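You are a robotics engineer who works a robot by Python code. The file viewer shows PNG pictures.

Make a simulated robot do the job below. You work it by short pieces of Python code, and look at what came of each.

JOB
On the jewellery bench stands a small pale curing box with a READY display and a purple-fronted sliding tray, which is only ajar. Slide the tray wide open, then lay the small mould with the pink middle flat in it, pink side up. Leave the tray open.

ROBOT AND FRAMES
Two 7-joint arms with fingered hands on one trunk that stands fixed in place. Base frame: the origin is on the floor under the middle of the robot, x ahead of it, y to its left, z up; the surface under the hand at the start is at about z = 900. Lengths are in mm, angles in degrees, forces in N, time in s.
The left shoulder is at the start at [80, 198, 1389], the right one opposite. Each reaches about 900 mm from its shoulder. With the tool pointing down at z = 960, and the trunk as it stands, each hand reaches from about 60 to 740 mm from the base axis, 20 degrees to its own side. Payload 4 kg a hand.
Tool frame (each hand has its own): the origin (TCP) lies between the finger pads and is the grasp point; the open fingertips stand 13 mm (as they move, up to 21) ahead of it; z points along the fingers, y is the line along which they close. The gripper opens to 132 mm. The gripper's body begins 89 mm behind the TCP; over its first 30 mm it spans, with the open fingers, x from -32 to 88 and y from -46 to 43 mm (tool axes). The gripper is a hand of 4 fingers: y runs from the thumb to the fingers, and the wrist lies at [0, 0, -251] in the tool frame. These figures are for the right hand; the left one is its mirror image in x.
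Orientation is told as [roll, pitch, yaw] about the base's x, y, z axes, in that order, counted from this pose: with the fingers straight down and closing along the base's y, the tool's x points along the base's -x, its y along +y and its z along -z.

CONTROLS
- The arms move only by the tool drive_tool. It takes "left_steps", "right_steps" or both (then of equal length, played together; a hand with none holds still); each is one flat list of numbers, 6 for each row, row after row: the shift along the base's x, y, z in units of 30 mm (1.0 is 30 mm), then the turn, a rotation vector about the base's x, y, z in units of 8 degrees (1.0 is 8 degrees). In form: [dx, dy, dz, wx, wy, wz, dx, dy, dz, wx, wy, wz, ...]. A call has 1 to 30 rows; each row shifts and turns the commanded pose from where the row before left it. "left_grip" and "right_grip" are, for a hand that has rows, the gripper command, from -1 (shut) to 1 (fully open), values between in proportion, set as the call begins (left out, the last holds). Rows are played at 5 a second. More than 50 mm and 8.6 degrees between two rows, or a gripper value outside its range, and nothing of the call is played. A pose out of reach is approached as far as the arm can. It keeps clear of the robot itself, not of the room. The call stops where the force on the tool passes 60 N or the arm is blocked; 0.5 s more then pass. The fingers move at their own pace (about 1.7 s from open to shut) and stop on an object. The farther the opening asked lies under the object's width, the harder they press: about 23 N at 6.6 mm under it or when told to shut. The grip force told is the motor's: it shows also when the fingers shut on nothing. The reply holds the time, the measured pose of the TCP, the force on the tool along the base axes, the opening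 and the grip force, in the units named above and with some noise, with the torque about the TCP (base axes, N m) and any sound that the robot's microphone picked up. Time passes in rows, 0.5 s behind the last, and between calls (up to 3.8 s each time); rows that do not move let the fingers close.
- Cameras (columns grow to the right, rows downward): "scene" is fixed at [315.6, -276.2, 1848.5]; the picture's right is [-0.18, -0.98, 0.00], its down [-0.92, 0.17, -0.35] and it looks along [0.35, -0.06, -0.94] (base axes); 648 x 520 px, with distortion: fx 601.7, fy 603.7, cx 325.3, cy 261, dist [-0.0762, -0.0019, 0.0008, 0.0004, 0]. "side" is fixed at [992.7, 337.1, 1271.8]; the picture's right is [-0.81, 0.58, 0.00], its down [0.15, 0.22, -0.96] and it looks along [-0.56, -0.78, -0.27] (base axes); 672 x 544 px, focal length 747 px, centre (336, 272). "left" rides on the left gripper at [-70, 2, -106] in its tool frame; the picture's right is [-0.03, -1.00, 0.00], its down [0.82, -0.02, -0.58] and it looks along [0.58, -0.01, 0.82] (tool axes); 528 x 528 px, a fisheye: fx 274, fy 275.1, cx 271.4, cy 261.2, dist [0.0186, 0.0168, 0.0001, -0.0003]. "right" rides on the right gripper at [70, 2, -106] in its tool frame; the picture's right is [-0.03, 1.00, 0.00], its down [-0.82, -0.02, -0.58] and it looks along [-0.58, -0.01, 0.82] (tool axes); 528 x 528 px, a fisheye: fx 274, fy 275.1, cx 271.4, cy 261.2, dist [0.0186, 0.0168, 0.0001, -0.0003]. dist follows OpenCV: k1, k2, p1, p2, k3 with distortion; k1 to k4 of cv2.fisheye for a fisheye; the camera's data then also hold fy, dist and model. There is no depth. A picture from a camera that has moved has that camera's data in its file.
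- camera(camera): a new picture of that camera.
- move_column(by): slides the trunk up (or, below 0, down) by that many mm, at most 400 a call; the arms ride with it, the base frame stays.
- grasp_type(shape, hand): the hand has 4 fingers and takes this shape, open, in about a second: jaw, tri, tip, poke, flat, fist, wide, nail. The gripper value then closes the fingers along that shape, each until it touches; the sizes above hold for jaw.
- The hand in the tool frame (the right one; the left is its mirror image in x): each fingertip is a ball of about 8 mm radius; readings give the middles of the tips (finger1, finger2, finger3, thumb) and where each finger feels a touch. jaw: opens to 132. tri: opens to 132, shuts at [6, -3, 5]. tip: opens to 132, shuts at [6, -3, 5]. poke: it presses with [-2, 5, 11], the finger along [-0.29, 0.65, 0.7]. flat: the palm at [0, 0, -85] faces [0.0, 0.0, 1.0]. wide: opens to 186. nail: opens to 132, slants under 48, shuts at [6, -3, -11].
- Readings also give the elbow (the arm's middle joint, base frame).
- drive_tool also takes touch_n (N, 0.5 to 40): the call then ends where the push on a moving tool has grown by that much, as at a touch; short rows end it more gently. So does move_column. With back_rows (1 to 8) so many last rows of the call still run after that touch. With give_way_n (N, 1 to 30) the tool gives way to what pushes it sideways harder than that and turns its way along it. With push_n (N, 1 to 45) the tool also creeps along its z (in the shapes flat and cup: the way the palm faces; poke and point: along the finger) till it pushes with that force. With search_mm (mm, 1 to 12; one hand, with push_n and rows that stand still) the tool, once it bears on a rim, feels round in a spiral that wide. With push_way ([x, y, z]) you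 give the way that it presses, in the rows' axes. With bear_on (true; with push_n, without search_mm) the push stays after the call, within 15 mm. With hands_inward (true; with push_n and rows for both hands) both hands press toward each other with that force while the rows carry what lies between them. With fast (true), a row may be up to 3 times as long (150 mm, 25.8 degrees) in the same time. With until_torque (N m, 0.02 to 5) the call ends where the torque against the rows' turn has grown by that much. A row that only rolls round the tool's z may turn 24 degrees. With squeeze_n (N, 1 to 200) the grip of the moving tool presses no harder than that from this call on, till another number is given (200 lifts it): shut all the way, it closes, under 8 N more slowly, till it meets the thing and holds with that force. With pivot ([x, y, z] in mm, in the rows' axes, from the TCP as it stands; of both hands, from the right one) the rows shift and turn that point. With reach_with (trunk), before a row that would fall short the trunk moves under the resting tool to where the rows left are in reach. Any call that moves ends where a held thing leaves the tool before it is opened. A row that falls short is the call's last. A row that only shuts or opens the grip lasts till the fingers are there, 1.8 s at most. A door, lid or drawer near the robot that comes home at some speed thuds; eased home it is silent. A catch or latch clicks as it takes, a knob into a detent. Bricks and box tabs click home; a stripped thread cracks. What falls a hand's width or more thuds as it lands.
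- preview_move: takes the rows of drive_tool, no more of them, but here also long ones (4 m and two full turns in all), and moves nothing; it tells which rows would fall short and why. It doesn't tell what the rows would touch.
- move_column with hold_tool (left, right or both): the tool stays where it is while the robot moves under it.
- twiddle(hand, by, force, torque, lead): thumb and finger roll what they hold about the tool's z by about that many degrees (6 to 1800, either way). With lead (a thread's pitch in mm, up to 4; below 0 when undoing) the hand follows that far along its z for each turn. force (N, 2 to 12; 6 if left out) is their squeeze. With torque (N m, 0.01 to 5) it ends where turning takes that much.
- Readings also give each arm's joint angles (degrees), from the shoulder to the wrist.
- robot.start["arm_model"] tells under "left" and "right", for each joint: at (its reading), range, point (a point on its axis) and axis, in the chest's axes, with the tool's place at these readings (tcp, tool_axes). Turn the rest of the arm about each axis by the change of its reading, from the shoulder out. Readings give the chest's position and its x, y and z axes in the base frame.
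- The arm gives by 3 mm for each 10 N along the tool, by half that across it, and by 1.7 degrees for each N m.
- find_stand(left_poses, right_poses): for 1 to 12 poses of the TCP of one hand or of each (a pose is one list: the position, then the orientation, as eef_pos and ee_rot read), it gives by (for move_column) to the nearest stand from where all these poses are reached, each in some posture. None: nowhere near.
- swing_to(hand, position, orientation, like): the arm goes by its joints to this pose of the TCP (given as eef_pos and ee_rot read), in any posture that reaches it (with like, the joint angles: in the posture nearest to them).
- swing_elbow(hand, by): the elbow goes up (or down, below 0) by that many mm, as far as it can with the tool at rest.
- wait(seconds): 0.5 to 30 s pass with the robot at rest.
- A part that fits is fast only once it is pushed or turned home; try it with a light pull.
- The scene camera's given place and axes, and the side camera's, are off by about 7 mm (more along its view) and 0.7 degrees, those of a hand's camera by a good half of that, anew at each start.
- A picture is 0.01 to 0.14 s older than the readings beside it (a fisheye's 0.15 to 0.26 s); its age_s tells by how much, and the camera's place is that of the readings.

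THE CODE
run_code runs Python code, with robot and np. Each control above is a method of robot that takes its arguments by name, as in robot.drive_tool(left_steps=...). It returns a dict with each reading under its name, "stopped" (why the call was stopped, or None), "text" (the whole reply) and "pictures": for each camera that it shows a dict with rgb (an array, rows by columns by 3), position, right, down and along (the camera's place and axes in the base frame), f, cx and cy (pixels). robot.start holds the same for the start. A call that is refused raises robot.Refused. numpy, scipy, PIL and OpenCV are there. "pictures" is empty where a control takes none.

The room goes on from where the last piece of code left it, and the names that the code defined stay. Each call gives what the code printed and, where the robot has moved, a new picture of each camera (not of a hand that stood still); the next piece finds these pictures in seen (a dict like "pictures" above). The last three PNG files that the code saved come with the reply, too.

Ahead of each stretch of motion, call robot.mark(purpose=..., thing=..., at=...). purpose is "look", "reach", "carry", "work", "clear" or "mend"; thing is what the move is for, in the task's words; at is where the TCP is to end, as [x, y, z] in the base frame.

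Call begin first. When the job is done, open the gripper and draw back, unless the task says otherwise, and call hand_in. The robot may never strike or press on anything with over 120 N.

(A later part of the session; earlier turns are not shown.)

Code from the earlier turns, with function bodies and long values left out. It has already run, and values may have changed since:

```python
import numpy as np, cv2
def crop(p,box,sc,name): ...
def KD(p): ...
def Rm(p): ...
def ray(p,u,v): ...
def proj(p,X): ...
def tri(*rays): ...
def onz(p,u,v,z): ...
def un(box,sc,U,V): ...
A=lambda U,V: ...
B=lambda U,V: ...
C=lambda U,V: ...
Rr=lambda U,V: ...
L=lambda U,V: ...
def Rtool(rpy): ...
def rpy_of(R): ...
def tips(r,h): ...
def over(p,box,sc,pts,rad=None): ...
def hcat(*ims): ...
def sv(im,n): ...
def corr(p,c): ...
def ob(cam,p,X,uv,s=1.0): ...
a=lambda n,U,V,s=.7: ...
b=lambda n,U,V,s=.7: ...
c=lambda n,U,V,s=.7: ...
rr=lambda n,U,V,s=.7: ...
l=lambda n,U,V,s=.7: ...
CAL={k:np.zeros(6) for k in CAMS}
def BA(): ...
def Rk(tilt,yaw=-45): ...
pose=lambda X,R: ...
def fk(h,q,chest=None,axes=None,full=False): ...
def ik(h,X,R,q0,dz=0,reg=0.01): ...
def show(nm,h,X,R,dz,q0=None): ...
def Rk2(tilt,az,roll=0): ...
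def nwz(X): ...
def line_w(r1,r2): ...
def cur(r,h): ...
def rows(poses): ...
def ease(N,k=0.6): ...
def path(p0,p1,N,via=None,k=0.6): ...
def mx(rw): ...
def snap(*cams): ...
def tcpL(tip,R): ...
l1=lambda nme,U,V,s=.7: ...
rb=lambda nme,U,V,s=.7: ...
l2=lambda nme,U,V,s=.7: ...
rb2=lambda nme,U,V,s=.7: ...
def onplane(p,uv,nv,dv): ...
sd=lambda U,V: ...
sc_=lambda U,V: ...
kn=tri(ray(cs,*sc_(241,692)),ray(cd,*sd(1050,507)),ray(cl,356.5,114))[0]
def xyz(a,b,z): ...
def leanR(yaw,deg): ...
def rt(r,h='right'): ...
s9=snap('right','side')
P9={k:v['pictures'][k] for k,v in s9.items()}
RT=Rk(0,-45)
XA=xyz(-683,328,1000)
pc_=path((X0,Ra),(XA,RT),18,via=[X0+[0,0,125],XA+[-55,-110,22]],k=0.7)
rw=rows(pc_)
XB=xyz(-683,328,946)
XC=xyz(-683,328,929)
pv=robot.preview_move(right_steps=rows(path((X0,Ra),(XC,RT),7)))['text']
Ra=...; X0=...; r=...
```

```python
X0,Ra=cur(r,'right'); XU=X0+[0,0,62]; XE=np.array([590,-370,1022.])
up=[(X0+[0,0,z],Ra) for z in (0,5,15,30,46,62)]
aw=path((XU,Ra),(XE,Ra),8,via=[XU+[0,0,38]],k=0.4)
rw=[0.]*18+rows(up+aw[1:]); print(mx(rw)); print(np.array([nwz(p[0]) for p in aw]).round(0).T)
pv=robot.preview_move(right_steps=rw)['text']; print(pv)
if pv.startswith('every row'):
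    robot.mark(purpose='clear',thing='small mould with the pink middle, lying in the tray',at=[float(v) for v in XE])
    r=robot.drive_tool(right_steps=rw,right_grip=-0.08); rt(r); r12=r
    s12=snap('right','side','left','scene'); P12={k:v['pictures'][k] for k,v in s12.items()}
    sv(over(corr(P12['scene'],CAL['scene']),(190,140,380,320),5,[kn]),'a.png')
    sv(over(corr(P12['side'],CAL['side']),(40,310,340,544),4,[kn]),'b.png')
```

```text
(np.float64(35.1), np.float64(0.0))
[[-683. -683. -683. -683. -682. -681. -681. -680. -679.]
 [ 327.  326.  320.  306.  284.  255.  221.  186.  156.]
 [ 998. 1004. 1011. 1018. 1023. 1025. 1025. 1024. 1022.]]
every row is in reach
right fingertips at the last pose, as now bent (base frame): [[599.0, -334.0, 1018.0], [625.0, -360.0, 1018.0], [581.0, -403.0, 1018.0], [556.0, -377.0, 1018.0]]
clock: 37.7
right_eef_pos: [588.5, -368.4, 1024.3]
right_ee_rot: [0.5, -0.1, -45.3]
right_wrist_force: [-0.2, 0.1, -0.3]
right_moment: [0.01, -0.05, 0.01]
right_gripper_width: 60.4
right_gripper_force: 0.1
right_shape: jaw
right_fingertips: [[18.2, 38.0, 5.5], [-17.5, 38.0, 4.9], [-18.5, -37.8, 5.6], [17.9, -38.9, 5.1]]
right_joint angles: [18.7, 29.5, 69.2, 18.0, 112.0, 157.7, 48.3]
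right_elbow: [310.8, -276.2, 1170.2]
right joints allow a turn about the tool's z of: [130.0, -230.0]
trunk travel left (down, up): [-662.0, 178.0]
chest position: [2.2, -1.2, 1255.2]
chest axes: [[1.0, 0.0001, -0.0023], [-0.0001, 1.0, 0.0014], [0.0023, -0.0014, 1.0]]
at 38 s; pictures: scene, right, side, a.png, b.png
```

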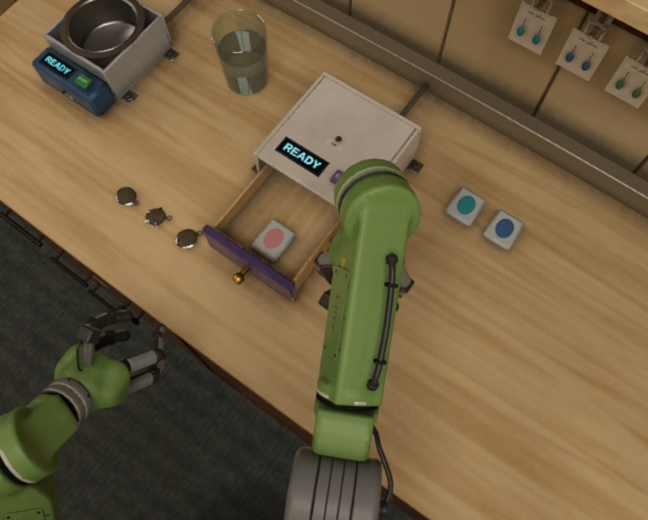

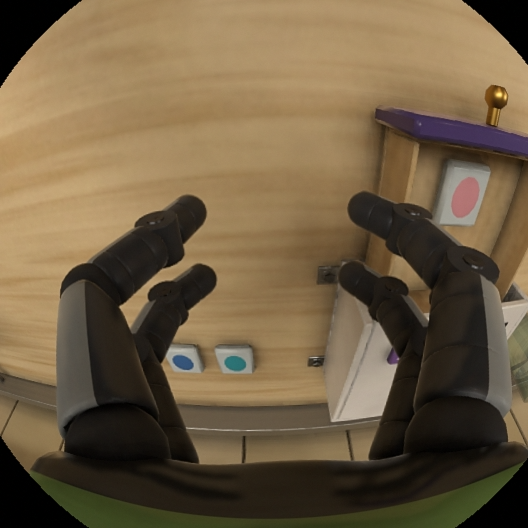

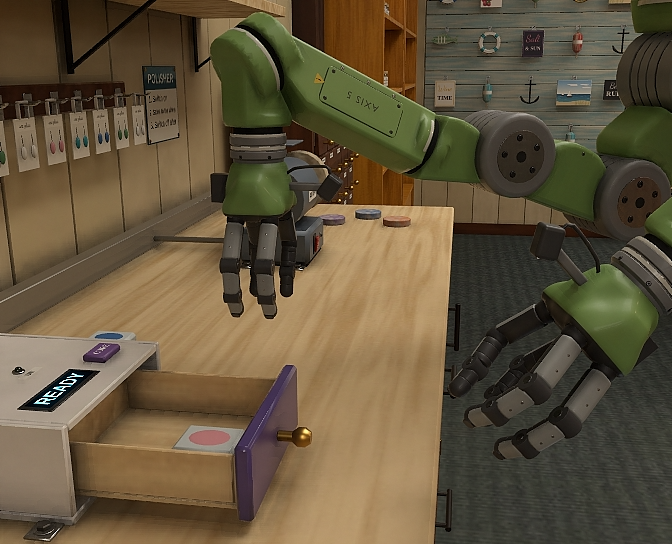

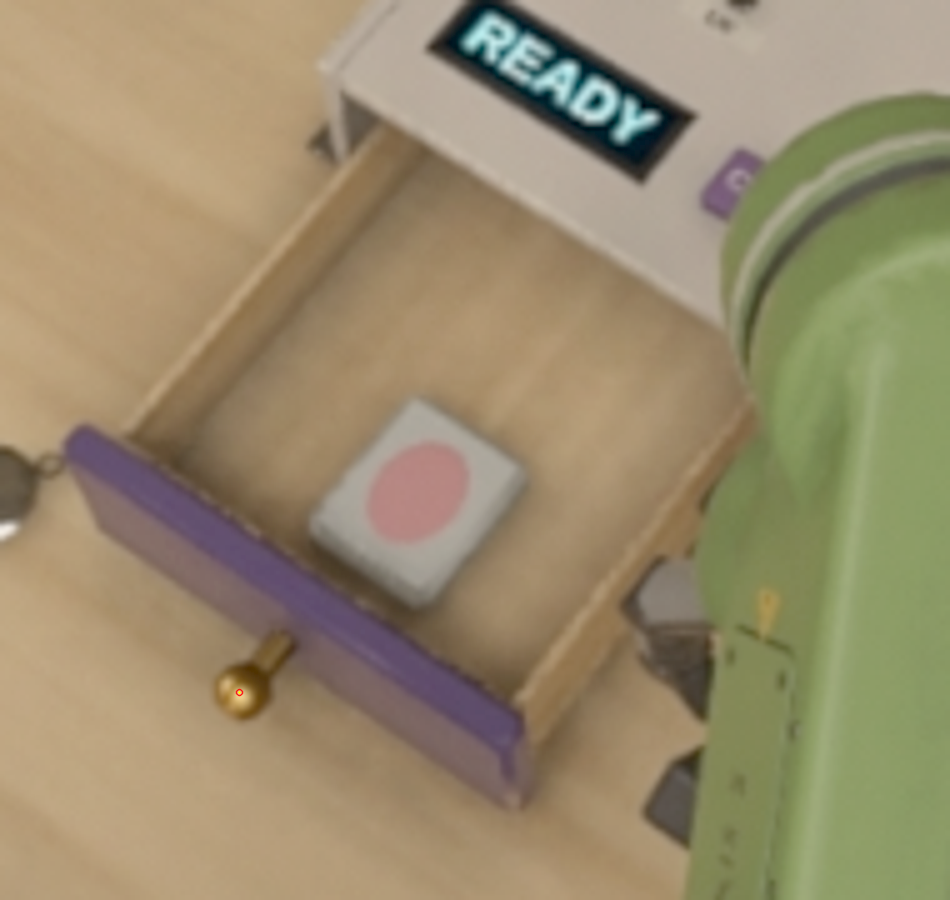

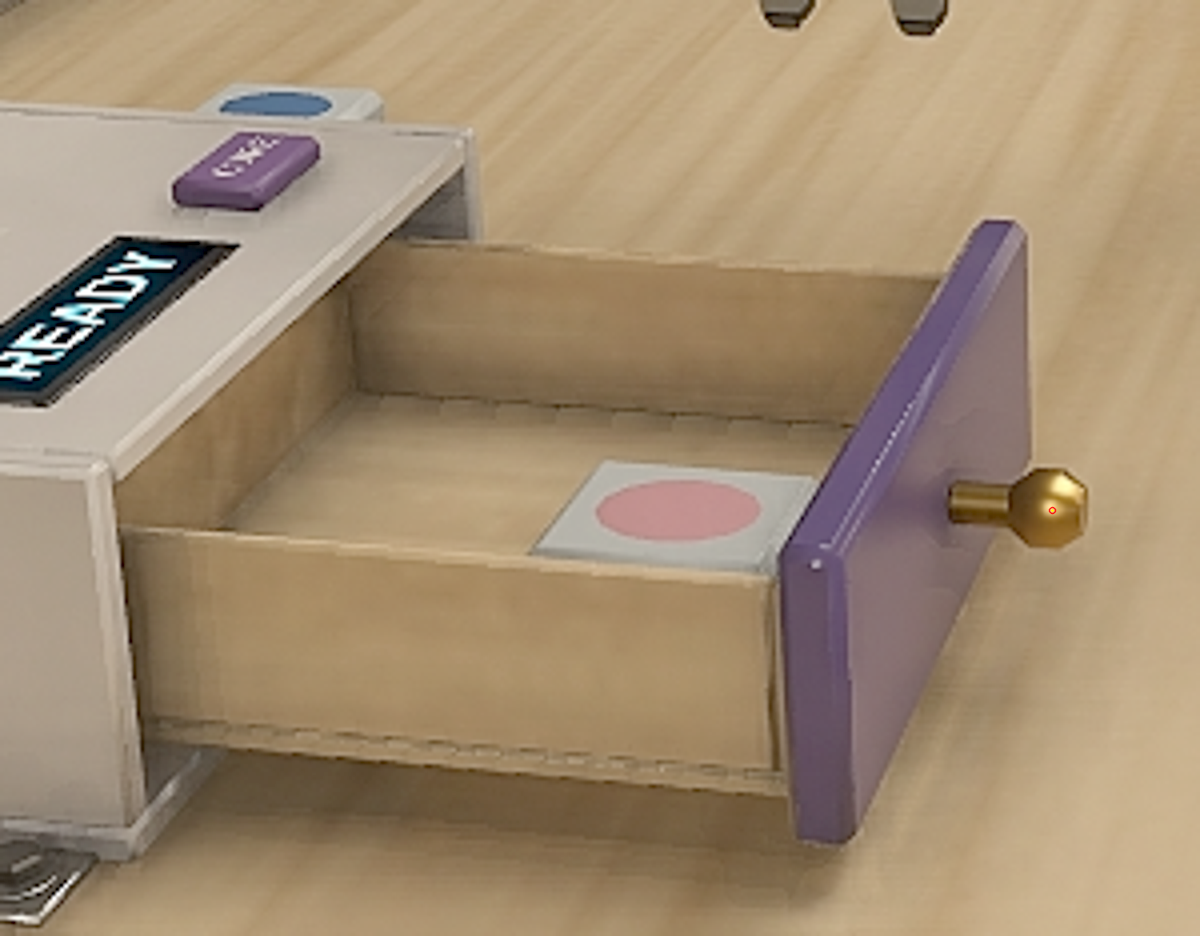

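Request:
hand_in()

```text
Handed in.
```

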